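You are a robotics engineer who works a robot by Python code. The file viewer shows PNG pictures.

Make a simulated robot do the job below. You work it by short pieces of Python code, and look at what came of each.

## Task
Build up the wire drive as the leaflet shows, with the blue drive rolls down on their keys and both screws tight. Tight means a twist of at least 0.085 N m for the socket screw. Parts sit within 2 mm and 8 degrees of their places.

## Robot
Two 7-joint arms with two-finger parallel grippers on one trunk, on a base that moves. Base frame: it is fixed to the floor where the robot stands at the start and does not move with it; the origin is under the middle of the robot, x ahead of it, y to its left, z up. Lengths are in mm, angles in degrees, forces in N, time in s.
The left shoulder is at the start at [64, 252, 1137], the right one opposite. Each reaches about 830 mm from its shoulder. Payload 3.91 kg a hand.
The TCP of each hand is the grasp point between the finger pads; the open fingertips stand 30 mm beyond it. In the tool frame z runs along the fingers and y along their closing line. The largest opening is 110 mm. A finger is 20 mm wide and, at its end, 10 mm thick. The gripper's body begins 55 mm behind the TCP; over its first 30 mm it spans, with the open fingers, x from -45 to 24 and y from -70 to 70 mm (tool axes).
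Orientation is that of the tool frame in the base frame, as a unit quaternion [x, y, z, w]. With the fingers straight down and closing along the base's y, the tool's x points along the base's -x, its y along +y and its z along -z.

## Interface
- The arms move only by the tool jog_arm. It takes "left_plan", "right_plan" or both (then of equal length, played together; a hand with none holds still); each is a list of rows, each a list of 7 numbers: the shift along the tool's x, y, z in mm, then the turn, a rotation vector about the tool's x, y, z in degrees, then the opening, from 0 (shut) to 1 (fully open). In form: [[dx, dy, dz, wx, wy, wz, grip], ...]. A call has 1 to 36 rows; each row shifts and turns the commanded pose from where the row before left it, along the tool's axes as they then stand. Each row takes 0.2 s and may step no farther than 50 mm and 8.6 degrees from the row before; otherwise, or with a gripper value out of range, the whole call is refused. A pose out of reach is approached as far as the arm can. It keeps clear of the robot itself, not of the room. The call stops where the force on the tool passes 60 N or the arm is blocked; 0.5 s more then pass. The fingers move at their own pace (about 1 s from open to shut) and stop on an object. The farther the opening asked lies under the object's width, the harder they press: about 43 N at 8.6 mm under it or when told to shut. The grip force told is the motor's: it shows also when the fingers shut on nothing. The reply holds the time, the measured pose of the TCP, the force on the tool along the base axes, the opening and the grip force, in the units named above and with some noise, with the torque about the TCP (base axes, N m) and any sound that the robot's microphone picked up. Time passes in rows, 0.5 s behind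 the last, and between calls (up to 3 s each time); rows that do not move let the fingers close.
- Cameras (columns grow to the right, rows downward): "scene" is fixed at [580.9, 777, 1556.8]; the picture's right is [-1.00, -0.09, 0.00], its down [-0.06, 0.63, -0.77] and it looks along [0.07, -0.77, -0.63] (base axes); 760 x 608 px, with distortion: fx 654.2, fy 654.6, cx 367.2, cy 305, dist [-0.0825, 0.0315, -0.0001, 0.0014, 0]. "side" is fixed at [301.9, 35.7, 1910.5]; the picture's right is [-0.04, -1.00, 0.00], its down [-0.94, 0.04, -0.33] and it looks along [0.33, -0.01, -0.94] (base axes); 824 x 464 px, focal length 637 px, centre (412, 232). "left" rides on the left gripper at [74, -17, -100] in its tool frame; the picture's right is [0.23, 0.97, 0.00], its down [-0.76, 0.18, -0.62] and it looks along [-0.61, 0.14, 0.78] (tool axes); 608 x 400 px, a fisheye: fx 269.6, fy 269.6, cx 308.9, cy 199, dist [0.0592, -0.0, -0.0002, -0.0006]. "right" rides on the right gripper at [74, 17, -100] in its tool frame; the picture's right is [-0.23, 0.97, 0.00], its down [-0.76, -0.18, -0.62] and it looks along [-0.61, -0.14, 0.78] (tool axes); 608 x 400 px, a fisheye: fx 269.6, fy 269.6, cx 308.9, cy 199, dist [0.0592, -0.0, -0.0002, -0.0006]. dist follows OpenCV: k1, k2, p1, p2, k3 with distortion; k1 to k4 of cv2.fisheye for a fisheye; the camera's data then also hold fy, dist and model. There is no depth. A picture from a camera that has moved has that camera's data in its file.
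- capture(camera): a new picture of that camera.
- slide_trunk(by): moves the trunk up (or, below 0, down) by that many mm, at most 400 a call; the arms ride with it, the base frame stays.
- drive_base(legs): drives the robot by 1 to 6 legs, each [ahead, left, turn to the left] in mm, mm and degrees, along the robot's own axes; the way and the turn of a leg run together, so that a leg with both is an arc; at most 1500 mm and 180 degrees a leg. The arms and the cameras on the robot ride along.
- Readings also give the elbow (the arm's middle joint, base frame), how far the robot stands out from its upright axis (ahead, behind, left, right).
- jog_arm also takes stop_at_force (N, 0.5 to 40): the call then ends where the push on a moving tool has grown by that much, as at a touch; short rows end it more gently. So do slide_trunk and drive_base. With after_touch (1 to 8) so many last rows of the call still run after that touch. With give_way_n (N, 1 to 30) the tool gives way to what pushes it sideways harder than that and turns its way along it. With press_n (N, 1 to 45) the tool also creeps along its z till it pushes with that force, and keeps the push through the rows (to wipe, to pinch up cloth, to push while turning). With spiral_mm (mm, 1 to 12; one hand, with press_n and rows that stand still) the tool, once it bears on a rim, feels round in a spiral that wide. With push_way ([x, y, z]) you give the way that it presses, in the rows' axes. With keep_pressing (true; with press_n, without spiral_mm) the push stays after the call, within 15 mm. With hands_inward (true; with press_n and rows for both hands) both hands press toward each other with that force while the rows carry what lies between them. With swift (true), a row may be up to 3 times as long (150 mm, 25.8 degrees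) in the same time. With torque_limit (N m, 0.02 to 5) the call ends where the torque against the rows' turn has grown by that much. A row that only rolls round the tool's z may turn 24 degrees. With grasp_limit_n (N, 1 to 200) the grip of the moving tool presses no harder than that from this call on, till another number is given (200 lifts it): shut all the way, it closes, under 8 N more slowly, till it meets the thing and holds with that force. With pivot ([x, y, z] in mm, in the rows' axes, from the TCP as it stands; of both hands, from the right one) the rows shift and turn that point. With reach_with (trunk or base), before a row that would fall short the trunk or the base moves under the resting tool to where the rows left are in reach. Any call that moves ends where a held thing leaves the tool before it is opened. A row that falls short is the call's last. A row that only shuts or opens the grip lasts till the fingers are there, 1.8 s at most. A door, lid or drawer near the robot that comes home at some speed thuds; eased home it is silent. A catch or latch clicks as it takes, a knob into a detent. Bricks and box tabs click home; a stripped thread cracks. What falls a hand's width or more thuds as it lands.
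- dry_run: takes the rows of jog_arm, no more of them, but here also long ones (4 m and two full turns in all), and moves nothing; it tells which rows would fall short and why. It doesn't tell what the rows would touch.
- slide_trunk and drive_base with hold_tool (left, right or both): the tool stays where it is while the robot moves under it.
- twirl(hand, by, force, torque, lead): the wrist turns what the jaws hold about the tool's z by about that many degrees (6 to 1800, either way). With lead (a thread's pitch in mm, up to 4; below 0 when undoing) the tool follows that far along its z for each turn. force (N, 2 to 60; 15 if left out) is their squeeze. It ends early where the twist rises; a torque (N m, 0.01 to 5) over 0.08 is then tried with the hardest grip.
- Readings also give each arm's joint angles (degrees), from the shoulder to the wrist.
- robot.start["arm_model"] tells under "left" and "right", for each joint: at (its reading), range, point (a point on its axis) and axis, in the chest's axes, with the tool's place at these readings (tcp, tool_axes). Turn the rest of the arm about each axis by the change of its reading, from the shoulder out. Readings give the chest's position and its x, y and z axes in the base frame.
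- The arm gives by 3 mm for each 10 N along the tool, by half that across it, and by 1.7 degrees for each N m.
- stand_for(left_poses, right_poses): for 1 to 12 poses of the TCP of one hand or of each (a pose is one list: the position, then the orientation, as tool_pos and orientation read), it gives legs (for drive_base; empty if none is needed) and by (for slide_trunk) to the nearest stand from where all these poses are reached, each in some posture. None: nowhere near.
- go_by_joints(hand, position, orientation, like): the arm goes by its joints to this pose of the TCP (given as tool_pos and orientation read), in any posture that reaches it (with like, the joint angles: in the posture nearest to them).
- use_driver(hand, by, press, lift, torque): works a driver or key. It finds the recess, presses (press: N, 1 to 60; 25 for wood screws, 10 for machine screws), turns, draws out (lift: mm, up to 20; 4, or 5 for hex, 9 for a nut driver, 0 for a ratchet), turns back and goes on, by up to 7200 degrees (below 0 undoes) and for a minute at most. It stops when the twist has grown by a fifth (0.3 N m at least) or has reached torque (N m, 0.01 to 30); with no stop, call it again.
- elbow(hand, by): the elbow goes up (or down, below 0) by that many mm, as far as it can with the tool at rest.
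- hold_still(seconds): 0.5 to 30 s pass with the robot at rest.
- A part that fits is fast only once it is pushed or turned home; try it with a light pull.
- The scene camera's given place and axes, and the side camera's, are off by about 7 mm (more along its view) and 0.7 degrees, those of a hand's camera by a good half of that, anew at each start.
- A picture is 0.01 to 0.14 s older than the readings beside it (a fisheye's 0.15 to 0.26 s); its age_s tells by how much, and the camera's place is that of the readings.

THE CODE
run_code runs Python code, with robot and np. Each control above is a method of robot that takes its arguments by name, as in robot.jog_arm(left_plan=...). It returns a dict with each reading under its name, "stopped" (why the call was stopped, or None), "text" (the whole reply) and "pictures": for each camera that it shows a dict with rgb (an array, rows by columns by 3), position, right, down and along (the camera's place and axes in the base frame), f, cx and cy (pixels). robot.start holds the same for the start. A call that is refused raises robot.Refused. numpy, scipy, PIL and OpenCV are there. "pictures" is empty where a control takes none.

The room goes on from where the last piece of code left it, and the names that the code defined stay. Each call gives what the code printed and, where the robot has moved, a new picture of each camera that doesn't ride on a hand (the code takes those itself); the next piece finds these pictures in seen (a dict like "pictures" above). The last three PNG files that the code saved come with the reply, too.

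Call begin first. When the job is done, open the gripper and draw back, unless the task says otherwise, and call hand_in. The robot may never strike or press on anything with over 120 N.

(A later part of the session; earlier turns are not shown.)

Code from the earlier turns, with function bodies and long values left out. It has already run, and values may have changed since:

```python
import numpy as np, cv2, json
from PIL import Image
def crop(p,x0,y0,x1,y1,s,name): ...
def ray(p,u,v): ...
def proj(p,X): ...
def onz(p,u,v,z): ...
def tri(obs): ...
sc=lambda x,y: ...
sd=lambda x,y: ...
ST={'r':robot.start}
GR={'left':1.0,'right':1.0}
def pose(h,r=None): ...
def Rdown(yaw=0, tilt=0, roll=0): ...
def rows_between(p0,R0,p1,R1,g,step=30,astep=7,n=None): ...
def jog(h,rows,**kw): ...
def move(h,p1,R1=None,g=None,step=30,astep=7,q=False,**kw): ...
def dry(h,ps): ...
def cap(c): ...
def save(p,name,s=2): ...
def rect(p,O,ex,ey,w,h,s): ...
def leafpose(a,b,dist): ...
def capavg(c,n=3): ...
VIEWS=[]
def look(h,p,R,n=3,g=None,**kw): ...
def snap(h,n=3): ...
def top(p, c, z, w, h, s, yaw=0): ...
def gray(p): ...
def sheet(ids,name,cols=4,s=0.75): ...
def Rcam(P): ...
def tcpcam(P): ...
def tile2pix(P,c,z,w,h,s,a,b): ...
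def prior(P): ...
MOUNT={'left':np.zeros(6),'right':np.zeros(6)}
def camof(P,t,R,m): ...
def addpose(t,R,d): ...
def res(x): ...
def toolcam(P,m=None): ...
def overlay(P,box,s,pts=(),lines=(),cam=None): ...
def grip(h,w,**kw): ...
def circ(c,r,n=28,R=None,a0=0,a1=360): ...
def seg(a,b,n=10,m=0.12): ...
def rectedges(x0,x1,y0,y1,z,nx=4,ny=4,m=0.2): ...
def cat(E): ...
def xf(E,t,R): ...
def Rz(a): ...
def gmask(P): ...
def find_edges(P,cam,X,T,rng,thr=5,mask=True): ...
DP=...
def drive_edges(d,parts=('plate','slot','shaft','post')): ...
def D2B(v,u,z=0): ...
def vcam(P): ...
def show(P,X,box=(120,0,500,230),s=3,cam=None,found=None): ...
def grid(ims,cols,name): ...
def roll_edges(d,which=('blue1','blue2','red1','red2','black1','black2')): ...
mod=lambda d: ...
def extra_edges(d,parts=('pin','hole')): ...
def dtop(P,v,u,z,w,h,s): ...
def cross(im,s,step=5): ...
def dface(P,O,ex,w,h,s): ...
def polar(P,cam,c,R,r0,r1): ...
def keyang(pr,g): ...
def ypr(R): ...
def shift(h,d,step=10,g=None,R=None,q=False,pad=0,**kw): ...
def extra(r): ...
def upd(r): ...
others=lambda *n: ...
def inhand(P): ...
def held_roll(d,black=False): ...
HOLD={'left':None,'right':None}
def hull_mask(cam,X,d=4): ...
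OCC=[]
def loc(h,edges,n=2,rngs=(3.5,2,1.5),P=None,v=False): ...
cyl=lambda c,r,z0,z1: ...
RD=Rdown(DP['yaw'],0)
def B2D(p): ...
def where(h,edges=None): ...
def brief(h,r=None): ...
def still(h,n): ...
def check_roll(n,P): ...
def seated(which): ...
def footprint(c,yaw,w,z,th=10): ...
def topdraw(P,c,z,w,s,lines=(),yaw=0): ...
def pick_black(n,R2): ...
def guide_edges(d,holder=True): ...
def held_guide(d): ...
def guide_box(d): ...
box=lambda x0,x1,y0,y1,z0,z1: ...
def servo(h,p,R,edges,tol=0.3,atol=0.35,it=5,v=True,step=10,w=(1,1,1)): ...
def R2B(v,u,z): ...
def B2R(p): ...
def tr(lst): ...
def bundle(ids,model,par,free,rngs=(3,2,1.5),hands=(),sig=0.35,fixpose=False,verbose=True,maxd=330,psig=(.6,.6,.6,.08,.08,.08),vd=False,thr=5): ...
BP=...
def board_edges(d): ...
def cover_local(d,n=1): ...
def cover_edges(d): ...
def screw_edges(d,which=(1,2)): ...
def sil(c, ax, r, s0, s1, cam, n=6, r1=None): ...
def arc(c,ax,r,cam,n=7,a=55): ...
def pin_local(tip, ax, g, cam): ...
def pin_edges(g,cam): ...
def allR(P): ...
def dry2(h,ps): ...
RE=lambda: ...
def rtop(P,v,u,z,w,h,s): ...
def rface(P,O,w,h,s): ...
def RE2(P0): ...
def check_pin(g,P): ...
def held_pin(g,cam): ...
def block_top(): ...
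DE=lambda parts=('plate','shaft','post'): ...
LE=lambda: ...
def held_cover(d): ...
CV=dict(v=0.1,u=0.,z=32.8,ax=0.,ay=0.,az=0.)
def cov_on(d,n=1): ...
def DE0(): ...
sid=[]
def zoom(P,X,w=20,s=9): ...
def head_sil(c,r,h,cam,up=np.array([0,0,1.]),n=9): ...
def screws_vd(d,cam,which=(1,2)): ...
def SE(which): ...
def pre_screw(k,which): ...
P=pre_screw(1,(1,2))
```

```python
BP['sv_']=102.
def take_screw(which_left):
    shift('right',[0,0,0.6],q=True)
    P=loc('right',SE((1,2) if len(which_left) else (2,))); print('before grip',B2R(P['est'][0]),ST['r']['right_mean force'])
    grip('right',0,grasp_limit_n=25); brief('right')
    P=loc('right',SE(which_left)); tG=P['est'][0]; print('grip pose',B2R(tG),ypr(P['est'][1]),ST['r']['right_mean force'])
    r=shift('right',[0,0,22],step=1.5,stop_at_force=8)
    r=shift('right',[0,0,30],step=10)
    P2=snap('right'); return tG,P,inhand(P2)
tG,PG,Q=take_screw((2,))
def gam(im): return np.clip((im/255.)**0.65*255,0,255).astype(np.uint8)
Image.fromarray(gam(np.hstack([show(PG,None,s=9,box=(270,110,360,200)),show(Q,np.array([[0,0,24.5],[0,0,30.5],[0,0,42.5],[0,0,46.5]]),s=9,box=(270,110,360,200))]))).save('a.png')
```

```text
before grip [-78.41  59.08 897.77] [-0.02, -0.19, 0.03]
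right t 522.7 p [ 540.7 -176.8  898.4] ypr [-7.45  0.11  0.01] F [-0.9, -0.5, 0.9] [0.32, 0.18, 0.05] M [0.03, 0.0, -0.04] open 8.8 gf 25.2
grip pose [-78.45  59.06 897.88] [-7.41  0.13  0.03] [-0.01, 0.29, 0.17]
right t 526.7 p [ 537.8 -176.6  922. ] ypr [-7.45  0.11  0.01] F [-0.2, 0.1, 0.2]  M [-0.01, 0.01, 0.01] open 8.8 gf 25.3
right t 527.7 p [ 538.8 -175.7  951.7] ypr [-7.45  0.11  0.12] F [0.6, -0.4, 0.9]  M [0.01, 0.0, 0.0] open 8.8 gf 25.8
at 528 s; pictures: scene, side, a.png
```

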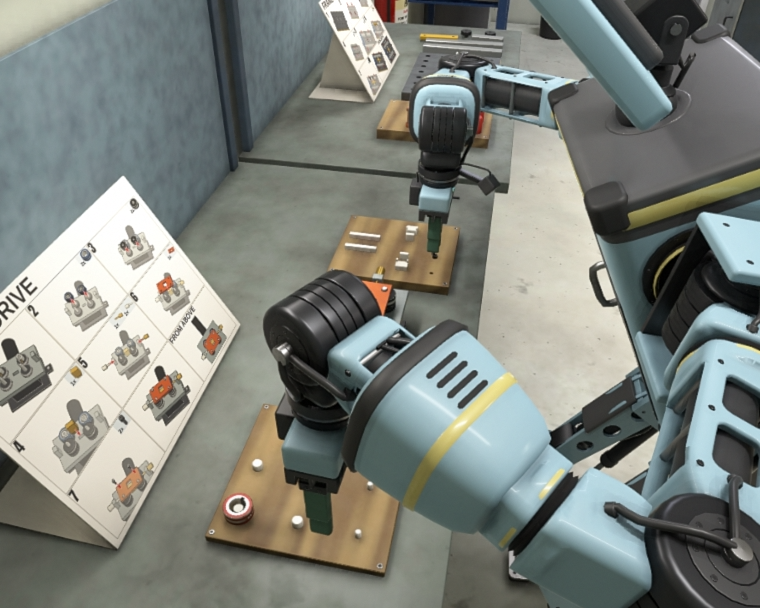

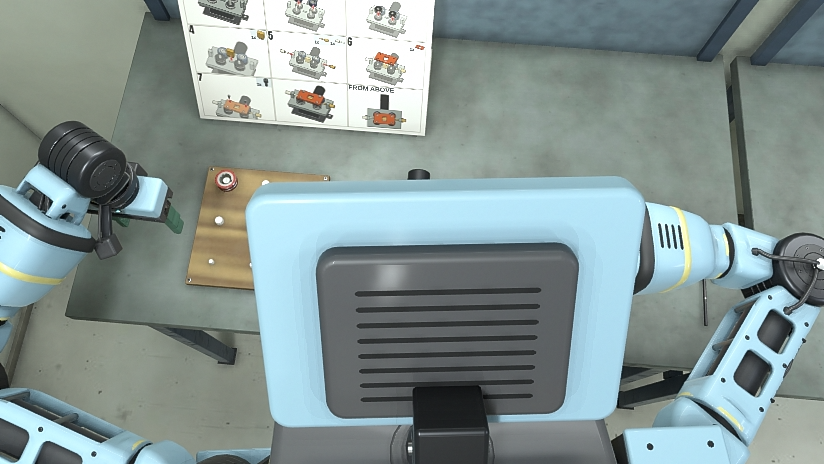

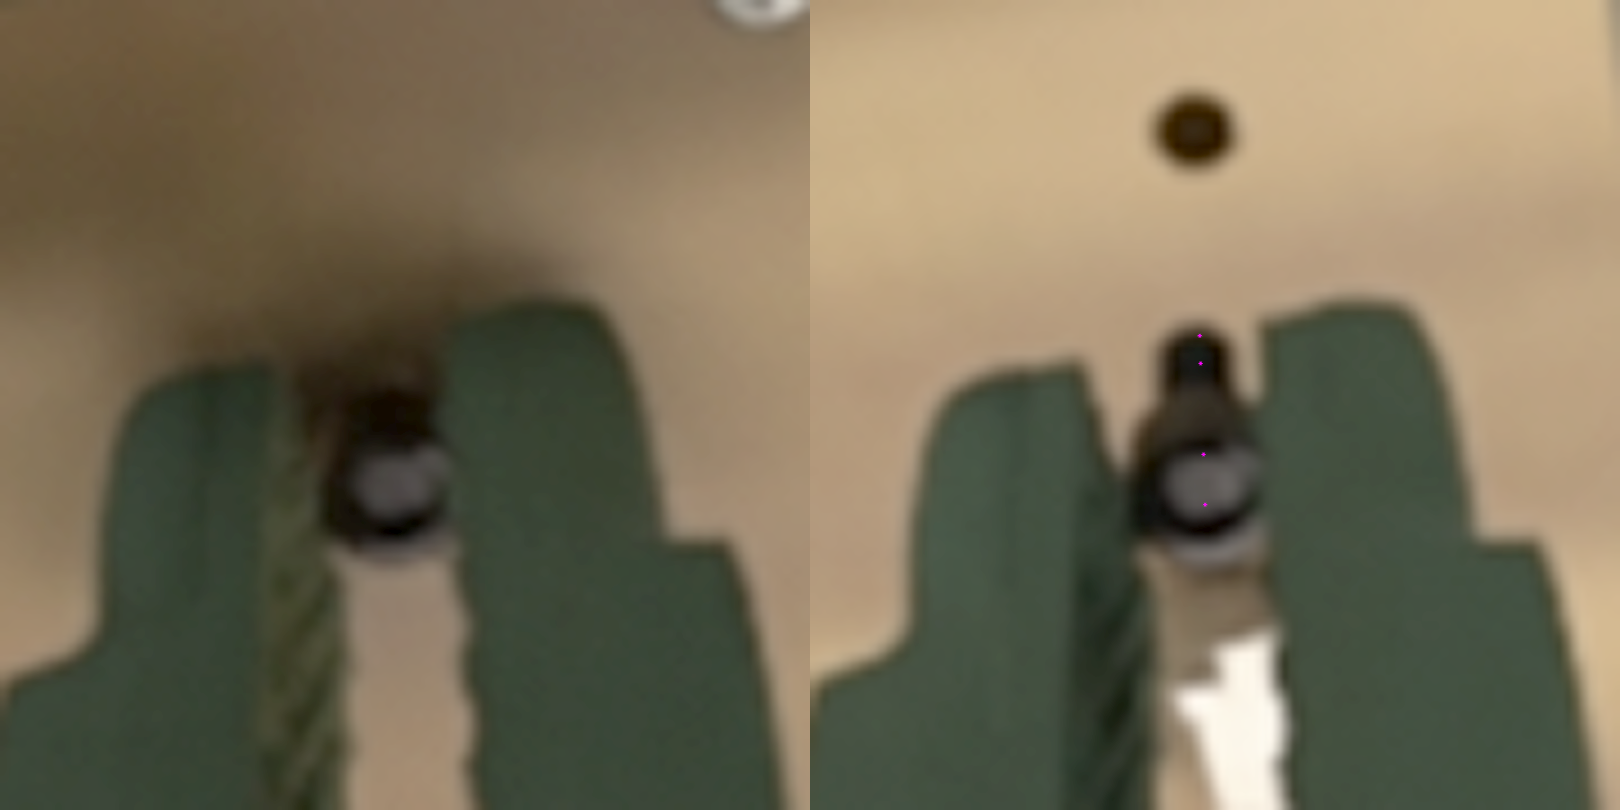

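```python
HOLD['right']=[cyl((0,0),5,24,31),cyl((0,0),3,30,43)]
DEC=lambda:cat([DE0(),cov_on(CV)])
tipS=np.array([0.2,-0.3,42.5])
tg=D2B(19.0,-34.85,35.4)-RD.apply(tipS)
shift('right',[0,0,65],step=15,q=True)
move('right',tg+[0,0,28],RD,step=20)
P=servo('right',tg+[0,0,8],RD,DEC(),tol=0.8,it=2)
P=servo('right',tg,RD,DEC(),tol=0.28,atol=0.3,it=9,v=2,w=(1,1,0.3),step=3)
Image.fromarray(np.hstack([show(P,DEC()[0],s=3,found=P['F'][1],box=(200,0,470,270)),gam(show(P,np.array([D2B(19,-34.85,33.2)]),s=9,box=(270,110,360,200)))])).save('a.png')
```

```text
right t 532.3 p [ 655.4  -28.7 1016.8] ypr [-7.45  0.01 -0.11] F [0.1, -0.2, 0.3]  M [0.02, 0.01, 0.02] open 8.8 gf 25.6
 view 231 it 1 n 203 err [ 0.08  0.71 -0.43] [-0.03  0.09  0.07] est-prior [ 0.17 -0.14  0.2 ]
 view 232 it 0 n 202 err [ 0.14  0.67 -8.51] [-0.01  0.09  0.09] est-prior [ 0.21 -0.2   0.23]
 view 233 it 1 n 196 err [ 0.2   0.5  -0.54] [-0.04  0.13  0.06] est-prior [0.44 1.09 0.34]
 view 234 it 2 n 196 err [ 0.15  0.5  -0.72] [-0.03  0.14  0.05] est-prior [0.49 1.1  0.41]
 view 235 it 3 n 189 err [ 0.26 -0.53  0.38] [0.   0.11 0.08] est-prior [0.37 0.75 0.21]
 view 236 it 4 n 190 err [ 0.21 -0.43  0.34] [-0.    0.12  0.07] est-prior [0.38 0.76 0.15]
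 view 237 it 5 n 189 err [-0.07 -0.5   0.41] [-0.11 -0.4   0.08] est-prior [0.17 0.62 0.28]
 view 238 it 6 n 194 err [-0.17  0.49 -0.65] [-0.14 -0.39  0.07] est-prior [0.53 0.27 0.28]
 view 239 it 7 n 190 err [0.09 0.56 0.43] [-0.01  0.1   0.09] est-prior [-0.11  0.21 -0.08]
 view 240 it 8 n 190 err [ 0.29 -0.49  0.41] [0.   0.16 0.06] est-prior [ 0.91 -0.34  0.52]
 view 241 it 9 n 196 err [ 0.1   0.62 -0.57] [0.01 0.15 0.08] est-prior [0.59 0.49 0.72]
at 545 s; pictures: scene, side, a.png
```

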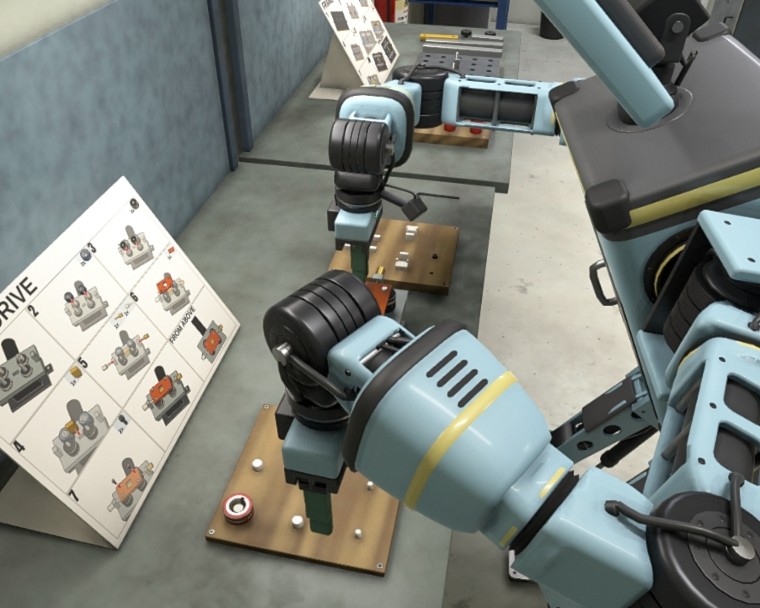

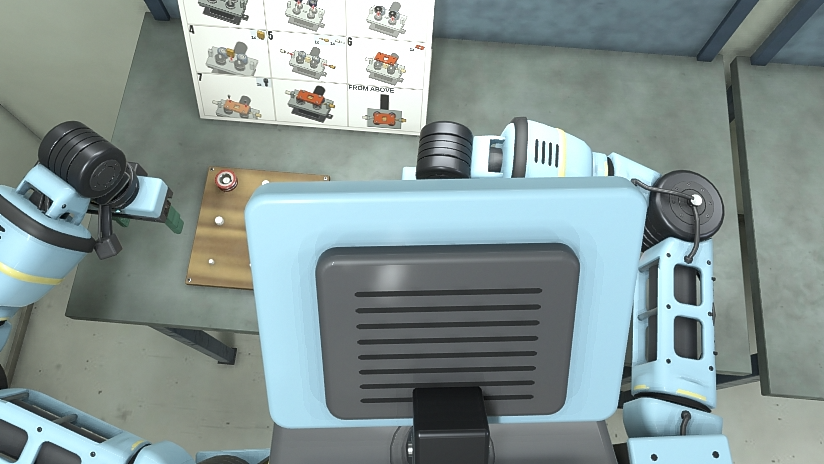

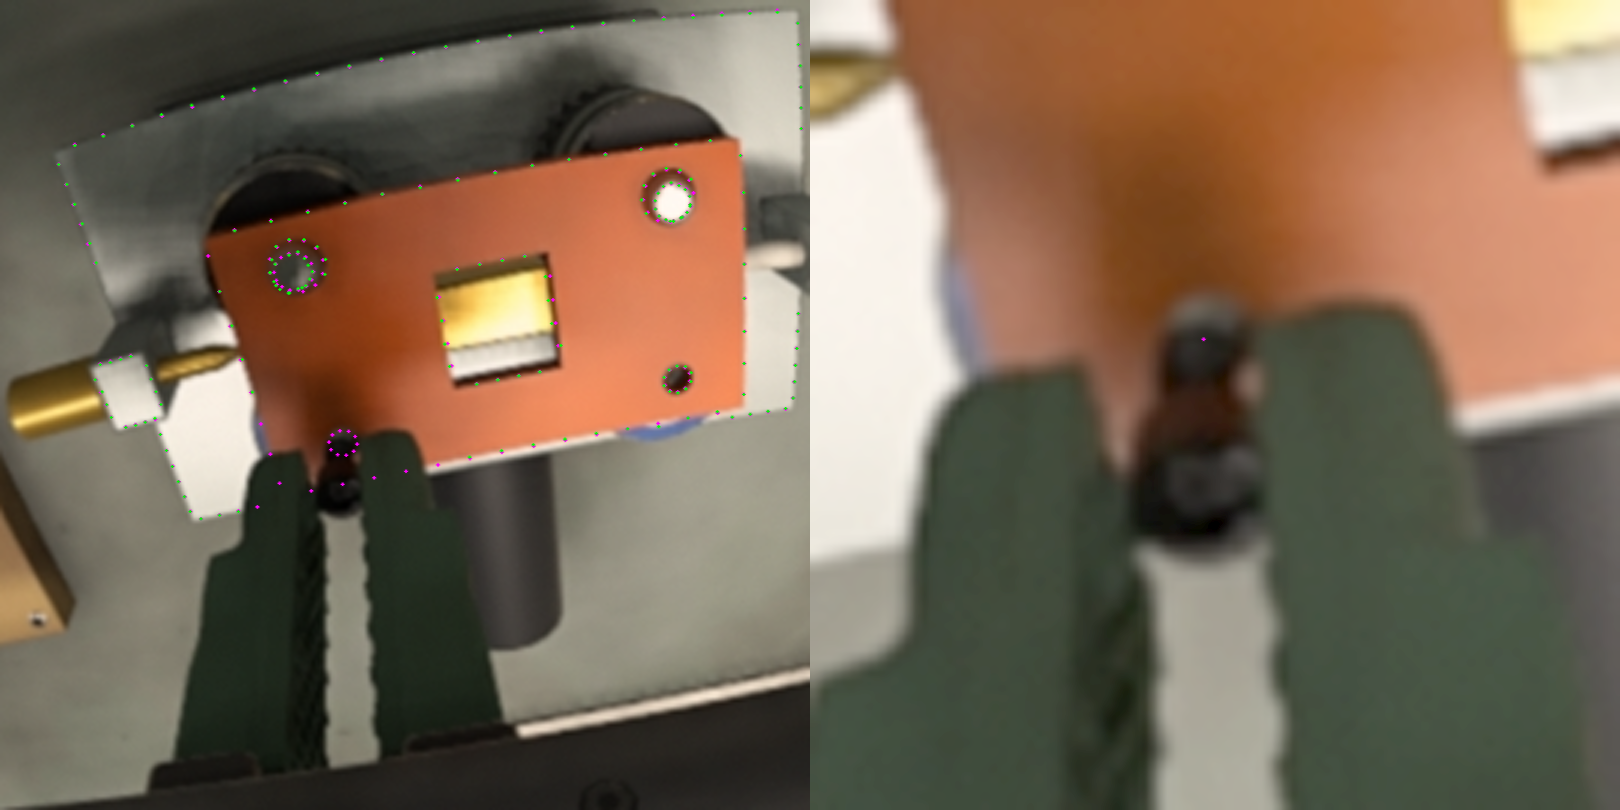

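```python
tg2=D2B(19.0,-34.55,35.4)-RD.apply(tipS)
P=servo('right',tg2,RD,DEC(),tol=0.33,atol=0.45,it=5,v=2,w=(1,1,0.3),step=3)
r=shift('right',[0,0,-14],step=0.5,stop_at_force=3); P=where('right',DEC())
print('tip',B2D(P['est'][0]+P['est'][1].apply(tipS)))
Image.fromarray(np.hstack([show(P,None,s=3,box=(200,0,470,270)),gam(show(P,None,s=9,box=(270,110,360,200)))])).save('a.png')
```

```text
view 242 it 0 n 194 err [ 0.17  0.83 -0.56] [0.01 0.14 0.1 ] est-prior [0.56 0.48 0.71]
 view 243 it 1 n 193 err [ 0.31 -0.3  -0.73] [-0.04  0.1   0.09] est-prior [ 0.78  0.15 -0.88]
   >> 550.8 ["stopped in row 21 (right hand): the force on the tool changed by as much as was asked; the commanded pose now lies on the row's line, as far along as the tool got"]
right t 550.8 p [654.3 -28.7 978.2] ypr [-7.34  0.01 -0.11] F [-0.2, -2.8, 0.8]  M [-0.07, -0.02, 0.04] open 8.7 gf 25.2
  view 244 n 191 TCP in drive [ 19.28 -35.21  67.78] ypr [-0.15  0.07  0.04] meanF [0.1, -2.22, 0.12] M [-0.11, -0.02, 0.01]
tip [ 19.14 -35.48  25.28]
at 551 s; pictures: scene, side, a.png
```

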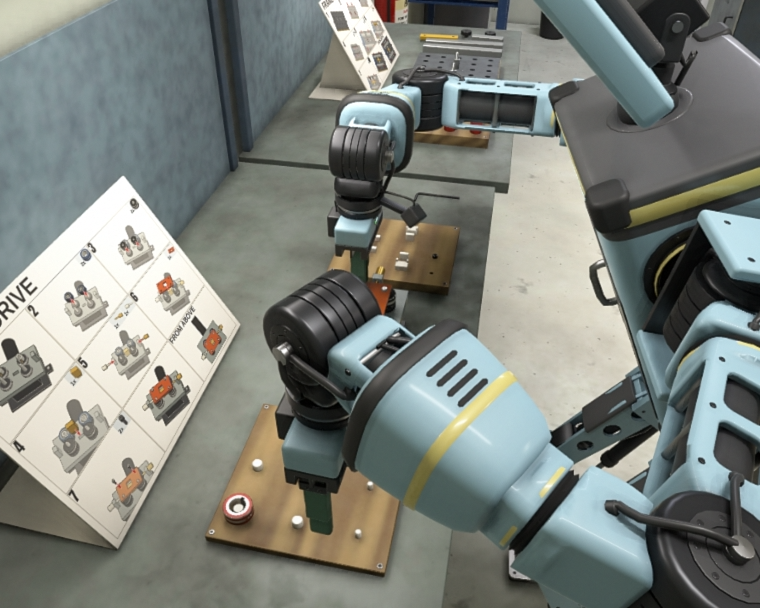

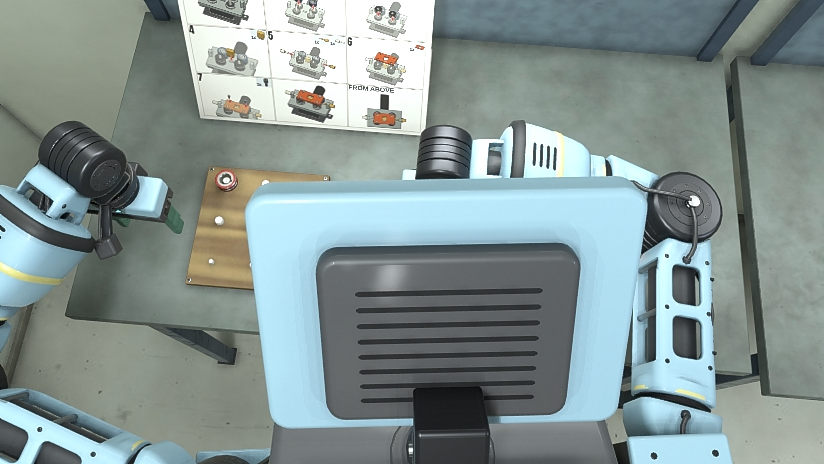

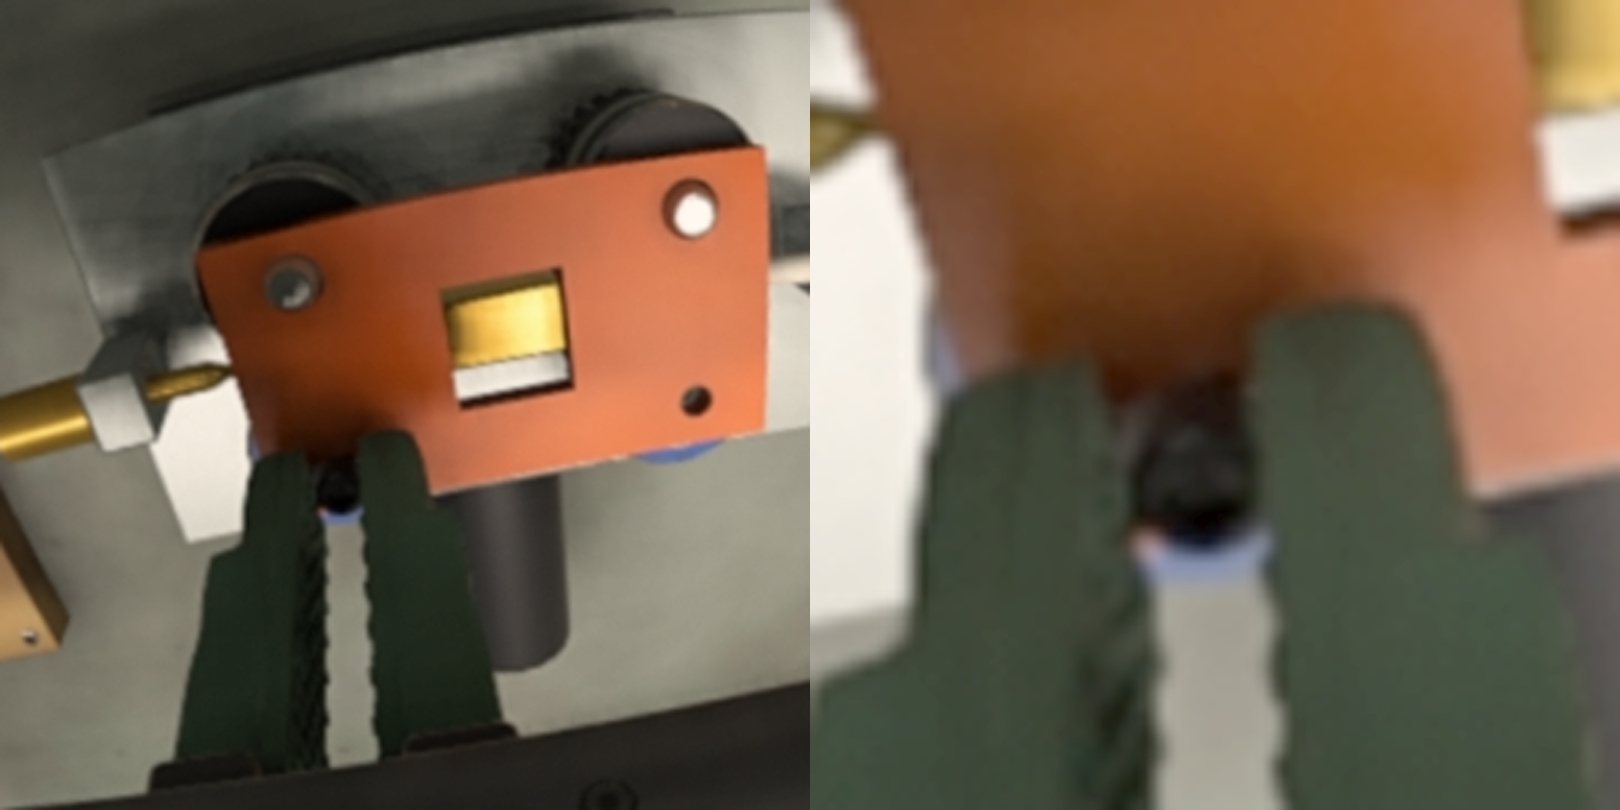

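```python
shift('right',[0,-0.5,0],pad=3)
r=shift('right',[0,0,-3],step=0.25,stop_at_force=3); P=where('right',DEC())
r=upd(robot.twirl(hand='right',by=360,force=15,lead=1.0)); print(r['text'])
GR['right']=r['right_opening']/110
HOLD['right']=[cyl((0,0),6,20,36)]
P=where('right',DEC())
Image.fromarray(np.hstack([show(P,None,s=3,box=(200,0,470,270)),gam(show(P,None,s=9,box=(270,110,360,200)))])).save('a.png')
```

```text
right t 552.3 p [654.3 -28.9 978.2] ypr [-7.91 -0.02  0.23] F [-0.4, -0.2, 0.6] [-0.26, -0.86, -0.05] M [-0.06, 0.0, -0.01] open 8.7 gf 25.6
   >> 553.9 ["stopped in row 5 (right hand): the force on the tool changed by as much as was asked; the commanded pose now lies on the row's line, as far along as the tool got"]
right t 553.9 p [654.3 -28.9 978.2] ypr [-7.91 -0.02  0.23] F [-0.1, -0.7, -0.2]  M [-0.09, 0.06, -0.01] open 8.8 gf 25.2
  view 245 n 185 TCP in drive [ 19.52 -35.17  67.95] ypr [-0.4   0.03  0.36] meanF [0.31, -1.02, -0.02] M [0.02, 0.04, 0.02]
   >> 570.8 ['fingers rolled: 360.0', 'strokes: 3']
time: 570.8
left_tool_pos: [642.4, 399.0, 1040.9]
left_orientation: [0.087, 0.996, 0.001, -0.002]
left_force: [-0.2, -0.3, -0.2]
left_mean force: [-0.09, 0.03, -0.2]
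left_moment: [0.01, 0.0, 0.03]
left_opening: 69.8
left_grip_force: 0.0
left_joint angles: [124.1, 71.5, -83.3, 107.9, 96.8, -102.8, 27.5]
left_elbow: [386.6, 558.4, 1159.7]
right_tool_pos: [654.0, -30.0, 977.0]
right_orientation: [0.998, -0.069, 0.002, -0.003]
right_force: [0.3, 0.1, -0.3]
right_mean force: [-0.04, -0.09, 0.04]
right_moment: [-0.01, 0.02, -0.02]
right_opening: 15.8
right_grip_force: 0.2
right_joint angles: [108.6, 16.8, -75.8, 99.6, -95.8, 102.5, 88.8]
right_elbow: [575.9, -321.4, 1103.8]
trunk travel left (down, up): [-404.0, 111.0]
robot x, y, heading: [190.4, 2.4, -0.1]
stands out: [562.0, 290.0, 627.0, 384.0]
chest position: [234.8, -0.6, 1147.9]
chest axes: [[0.8948, -0.0037, -0.4464], [0.0042, 1.0, 0.0], [0.4464, -0.0019, 0.8948]]
fingers rolled: 360.0
strokes: 3
  view 246 n 143 TCP in drive [ 19.41 -35.27  66.94] ypr [179.5   -0.14  -0.43] meanF [-0.2, -0.13, -0.04] M [0.0, 0.0, -0.02]
at 571 s; pictures: scene, side, a.png
```

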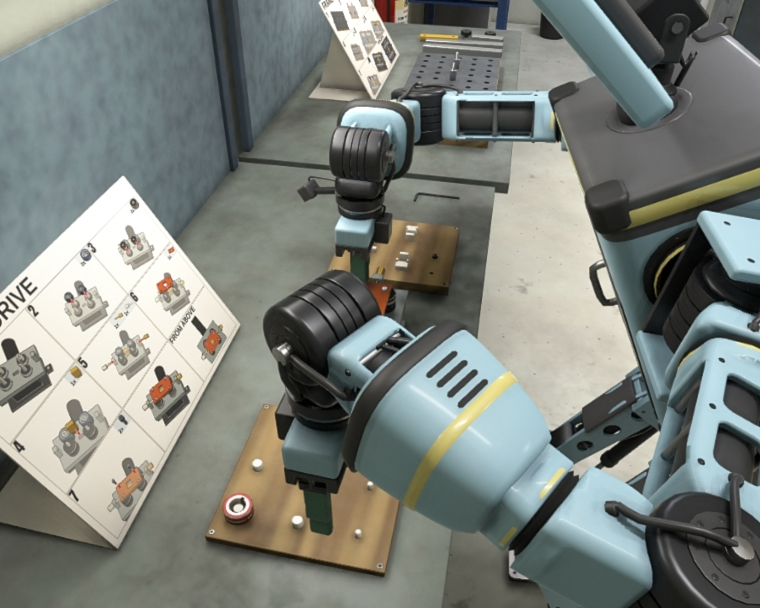

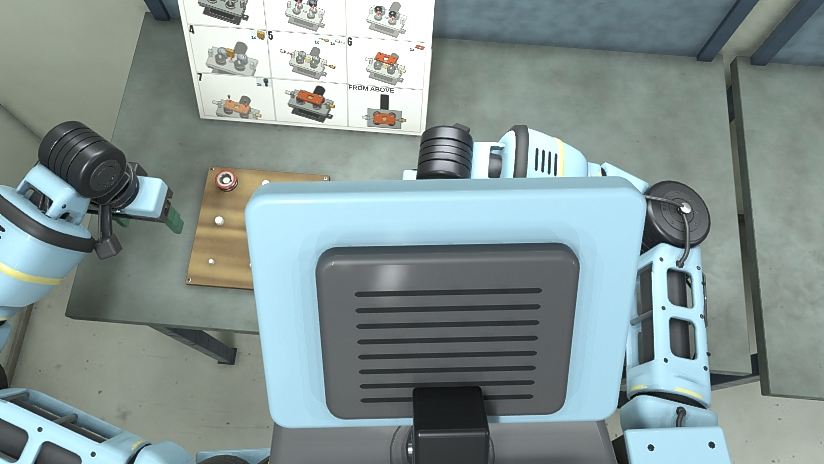

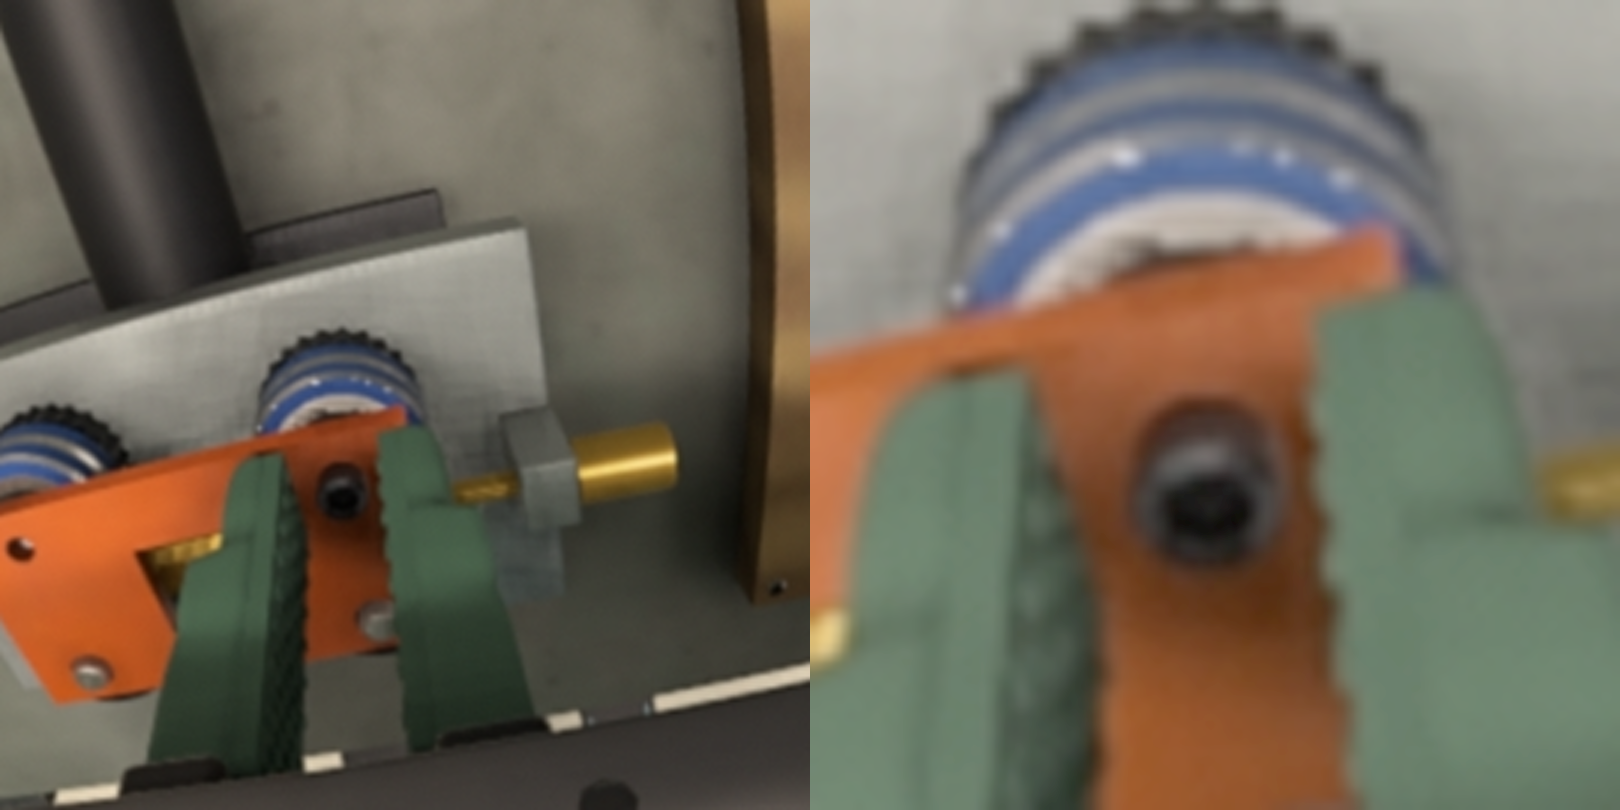

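```python
def head_z(P,u,z0,v=18.9,free=('z','u'),verbose=False):
    P=dict(P); P.pop('mask',None); P['id']=len(VIEWS); VIEWS.append(P)
    d=dict(z=z0,u=u,v=v)
    F=bundle([P['id']],lambda d,cam:head_sil(D2B(d['v'],d['u'],d['z']),4.91,4.7,cam,n=15),d,list(free),vd=True,fixpose=True,rngs=(2.5,1.5,1.2),verbose=verbose)
    print('   head underside z %.2f (seat on cover reads about 33.9) u %.2f n %d'%(d['z'],d['u'],len(F[0][0]))); return d['z']
z=head_z(P,-35.08,37.)
def tw(by,**kw):
    r=upd(robot.twirl(hand='right',by=by,**kw)); GR['right']=r['right_opening']/110; brief('right'); return r
r=tw(720,force=15,lead=1.0)
P=where('right',DEC()); z=head_z(P,-35.08,z-2)
Image.fromarray(np.hstack([show(P,None,s=3,box=(200,0,470,270)),gam(show(P,None,s=9,box=(270,110,360,200)))])).save('a.png')
```

```text
head underside z 36.87 (seat on cover reads about 33.9) u -35.12 n 28
   >> 613.6 ['fingers rolled: 720.0', 'strokes: 5']
right t 613.6 p [652.8 -31.1 975.2] ypr [172.09   0.02  -0.34] F [0.5, 0.3, 0.4] [-0.32, 0.09, 0.09] M [0.02, 0.0, 0.0] open 16.4 gf 0.0
  view 248 n 138 TCP in drive [ 19.39 -35.28  64.58] ypr [179.48  -0.    -0.35] meanF [-0.44, -0.22, 0.32] M [0.02, -0.02, 0.0]
   head underside z 34.92 (seat on cover reads about 33.9) u -35.08 n 28
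at 614 s; pictures: scene, side, a.png
```

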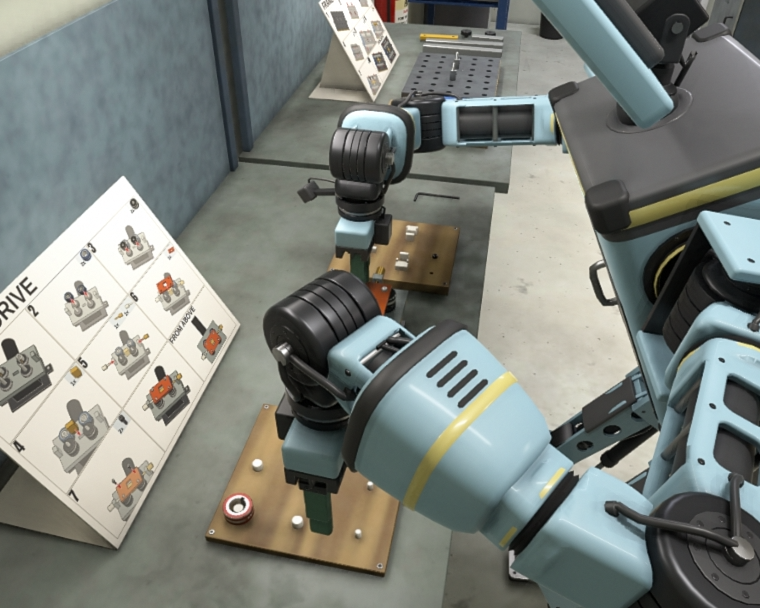

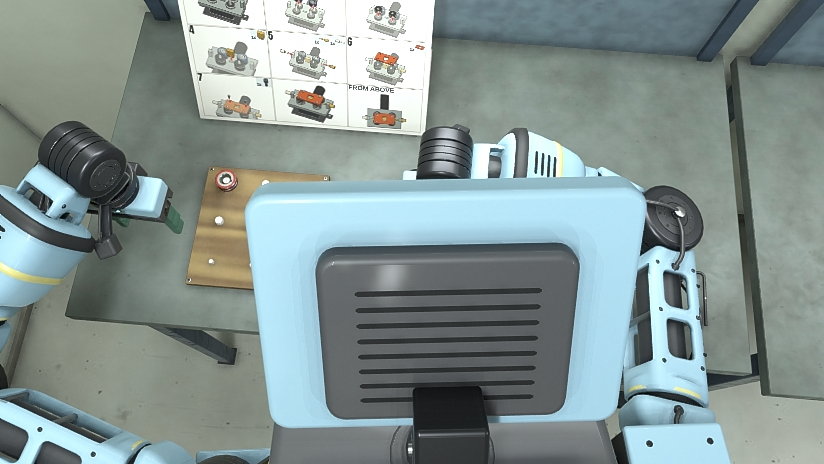

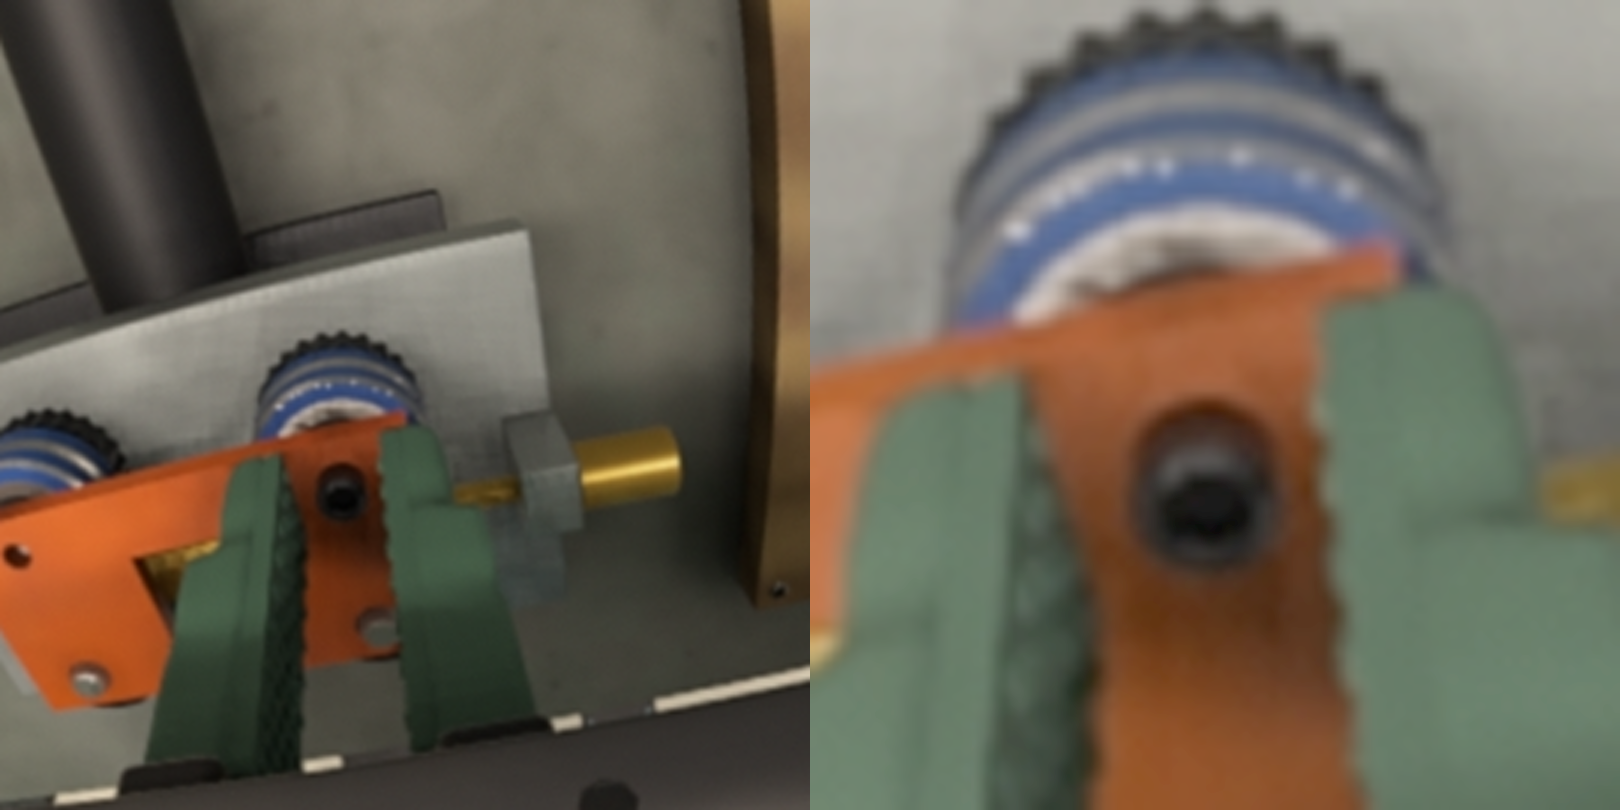

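```python
HOLD['right']=None
shift('right',[0,0,20],step=5,q=True); shift('right',[0,0,25],step=15,q=True)
p=pose('right')[0]; move('right',p,Rdown(DP['yaw']-90,0),q=True); move('right',p,RD); print(ST['r']['right_joint angles'])
move('right',R2B(BP['s2v'],BP['s2u'],1000),RD,g=20/110,q=True)
P=pre_screw(2,(2,))
Image.fromarray(show(P,SE((2,))[0],s=5,box=(200,20,440,200))).save('a.png')
```

```text
right t 622.3 p [ 653.   -29.5 1020.3] ypr [-7.34 -0.24  0.1 ] F [-0.1, -1.5, -0.4]  M [0.0, -0.02, 0.01] open 16.4 gf 0.0
[118.5, 17.2, -79.3, 98.2, -86.5, 100.7, -91.4]
 view 252 it 2 n 59 err [ 0.57 -0.51 -0.35] [ 0.2  -0.16  0.29] est-prior [ 0.34  0.09 -0.35]
 view 259 it 6 n 61 err [0.31 0.38 0.64] [0.03 0.2  0.01] est-prior [ 0.01  0.25 -1.23]
n 17 median |r| px 0.205 s2v=-78.63(0.18) s2u=9.58(0.16)
   >> 640.9 ["stopped in row 17 (right hand): the force on the tool changed by as much as was asked; the commanded pose now lies on the row's line, as far along as the tool got"]
right t 640.9 p [ 534.1 -224.5  898. ] ypr [-7.45  0.23  0.01] F [-0.3, 0.2, 0.3]  M [-0.01, -0.01, 0.02] open 20.5 gf 0.0
touch [-78.66  10.4  897.12] [-7.45  0.17 -0.01] [-0.22, 0.16, 0.12]
at 641 s; pictures: scene, side, a.png
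```

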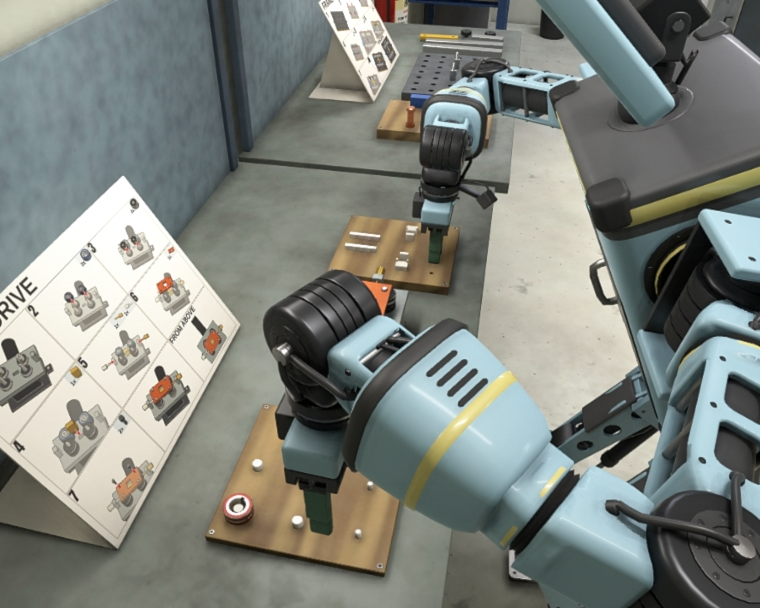

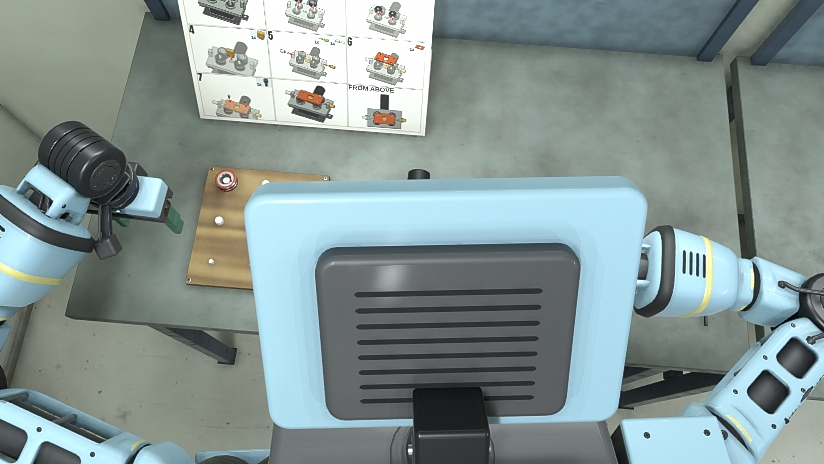

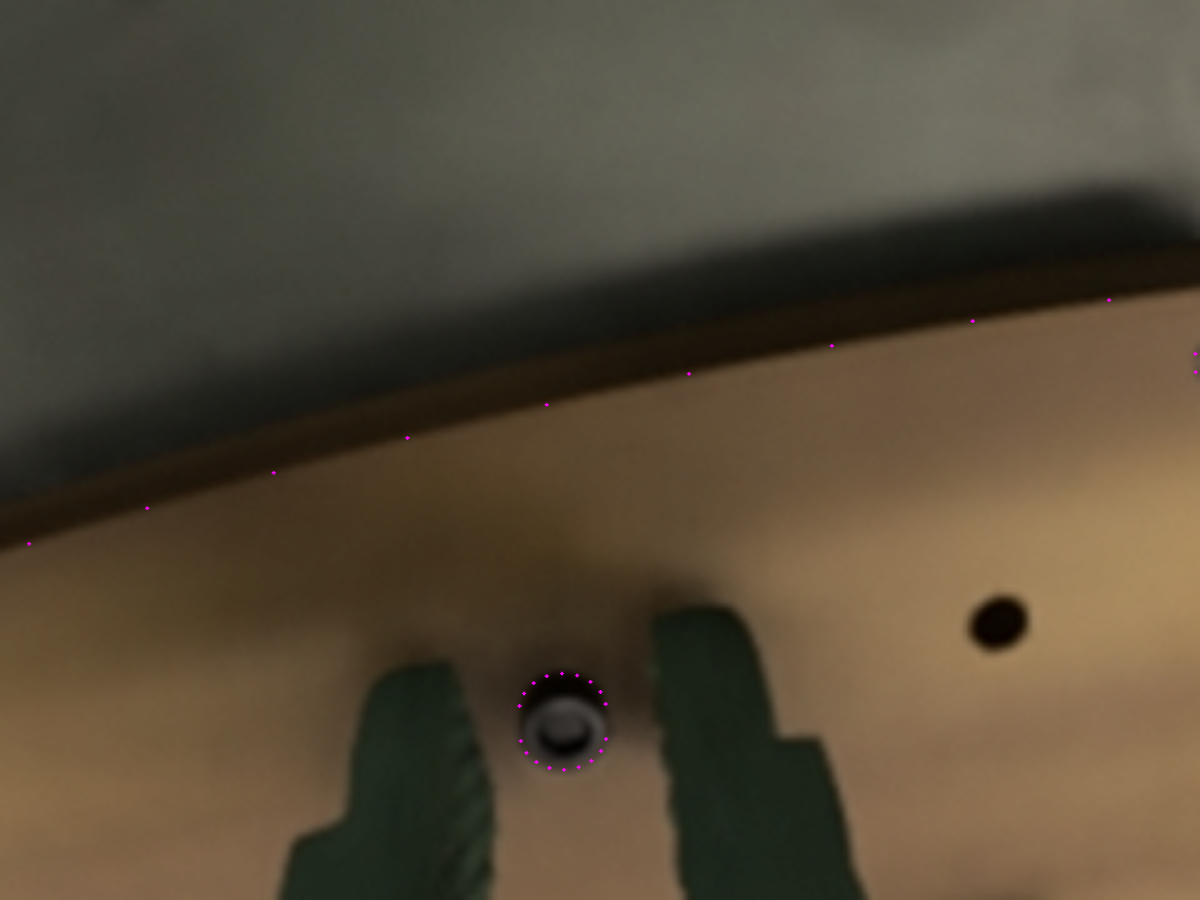

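```python
shift('right',[0,-0.4,0],q=True)
tG,PG,Q=take_screw(())
im0=gam(show(Q,np.array([[0,0,24.5],[0,0,30.5],[0,0,42.5],[0,0,46.5]]),s=9,box=(270,110,360,200)))
assert 7.5<ST['r']['right_opening']<10.5
HOLD['right']=[cyl((0,0),5,24,31),cyl((0,0),3,30,43)]
OCC[:]=[cyl(D2B(18.9,-35.08),5.5,DP['z']+33,DP['z']+41)]
tipS=np.array([B2R(tG)[0]-BP['s2v'],0.0,42.5]); print(tipS)
tg=D2B(18.9,35.2,35.6)-RD.apply(tipS)
shift('right',[0,0,70],step=15,q=True)
move('right',tg+[0,0,35],RD,step=20)
P=servo('right',tg+[0,0,8],RD,DEC(),tol=0.8,it=2)
bundle([P['id'],P['id']-1],lambda d:cat([cov_on(d),DE0()]),CV,['v','u','az'])
P=servo('right',tg,RD,DEC(),tol=0.33,atol=0.4,it=8,v=2,w=(1,1,0.3),step=3)
Image.fromarray(np.hstack([im0,gam(show(P,np.array([D2B(18.9,35.2,33.2)]),s=9,box=(270,110,360,200)))])).save('a.png')
```

```text
before grip [-78.5    9.18 897.09] [-0.1, 0.16, 0.04]
right t 643.7 p [ 533.6 -226.7  898.6] ypr [-7.45  0.23  0.01] F [-0.2, -0.5, 0.3] [-0.08, 0.06, 0.0] M [0.01, 0.02, -0.02] open 9.1 gf 25.1
grip pose [-78.53   8.93 897.16] [-7.42  0.26  0.05] [0.55, -0.01, 0.22]
right t 647.7 p [ 533.7 -226.4  921.5] ypr [-7.45  0.23  0.01] F [0.5, 0.5, 0.5]  M [0.0, 0.06, 0.0] open 9.1 gf 25.1
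right t 648.7 p [ 533.  -224.6  951.3] ypr [-7.45  0.34  0.02] F [0.0, -0.1, -0.4]  M [0.01, 0.03, -0.01] open 9.1 gf 25.0
[ 0.11  0.   42.5 ]
right t 654.2 p [ 662.4   37.7 1024. ] ypr [-7.45  0.01 -0.23] F [-0.1, 0.2, -0.7]  M [-0.01, 0.0, 0.0] open 9.1 gf 25.8
 view 266 it 1 n 188 err [ 0.11 -0.37 -0.06] [-0.08 -0.   -0.07] est-prior [1.01 0.89 0.32]
n 388 median |r| px 0.219 v=0.05(0.08) u=0.67(0.09) az=0.49(0.12)
pose dev std [0.14 0.31 0.02 0.02 0.01 0.01]
 view 267 it 0 n 190 err [ 0.03 -0.35 -8.16] [-0.09 -0.   -0.06] est-prior [1.03 0.89 0.42]
 view 268 it 1 n 177 err [-0.02 -0.42  0.02] [-0.11  0.03 -0.04] est-prior [ 1.43 -0.4   0.14]
 view 269 it 2 n 177 err [-0.04 -0.44  0.01] [-0.12  0.03 -0.04] est-prior [ 1.45 -0.38  0.15]
 view 270 it 3 n 179 err [ 0.   -0.47 -0.  ] [-0.12  0.03 -0.03] est-prior [ 1.4  -0.36  0.16]
 view 271 it 4 n 178 err [-0.02 -0.46 -0.01] [-0.11  0.03 -0.03] est-prior [ 1.43 -0.37  0.17]
 view 272 it 5 n 179 err [-0.   -0.46 -0.  ] [-0.12  0.03 -0.04] est-prior [ 1.41 -0.37  0.16]
 view 273 it 6 n 181 err [-0.14  0.5  -0.02] [ 0.17 -0.02  0.24] est-prior [0.57 0.41 0.26]
 view 274 it 7 n 182 err [-0.14  0.48  0.02] [ 0.17 -0.02  0.24] est-prior [0.57 0.42 0.28]
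 view 275 it 8 n 181 err [-0.14  0.49  0.02] [ 0.17 -0.02  0.24] est-prior [0.57 0.36 0.27]
at 665 s; pictures: scene, side, a.png
```

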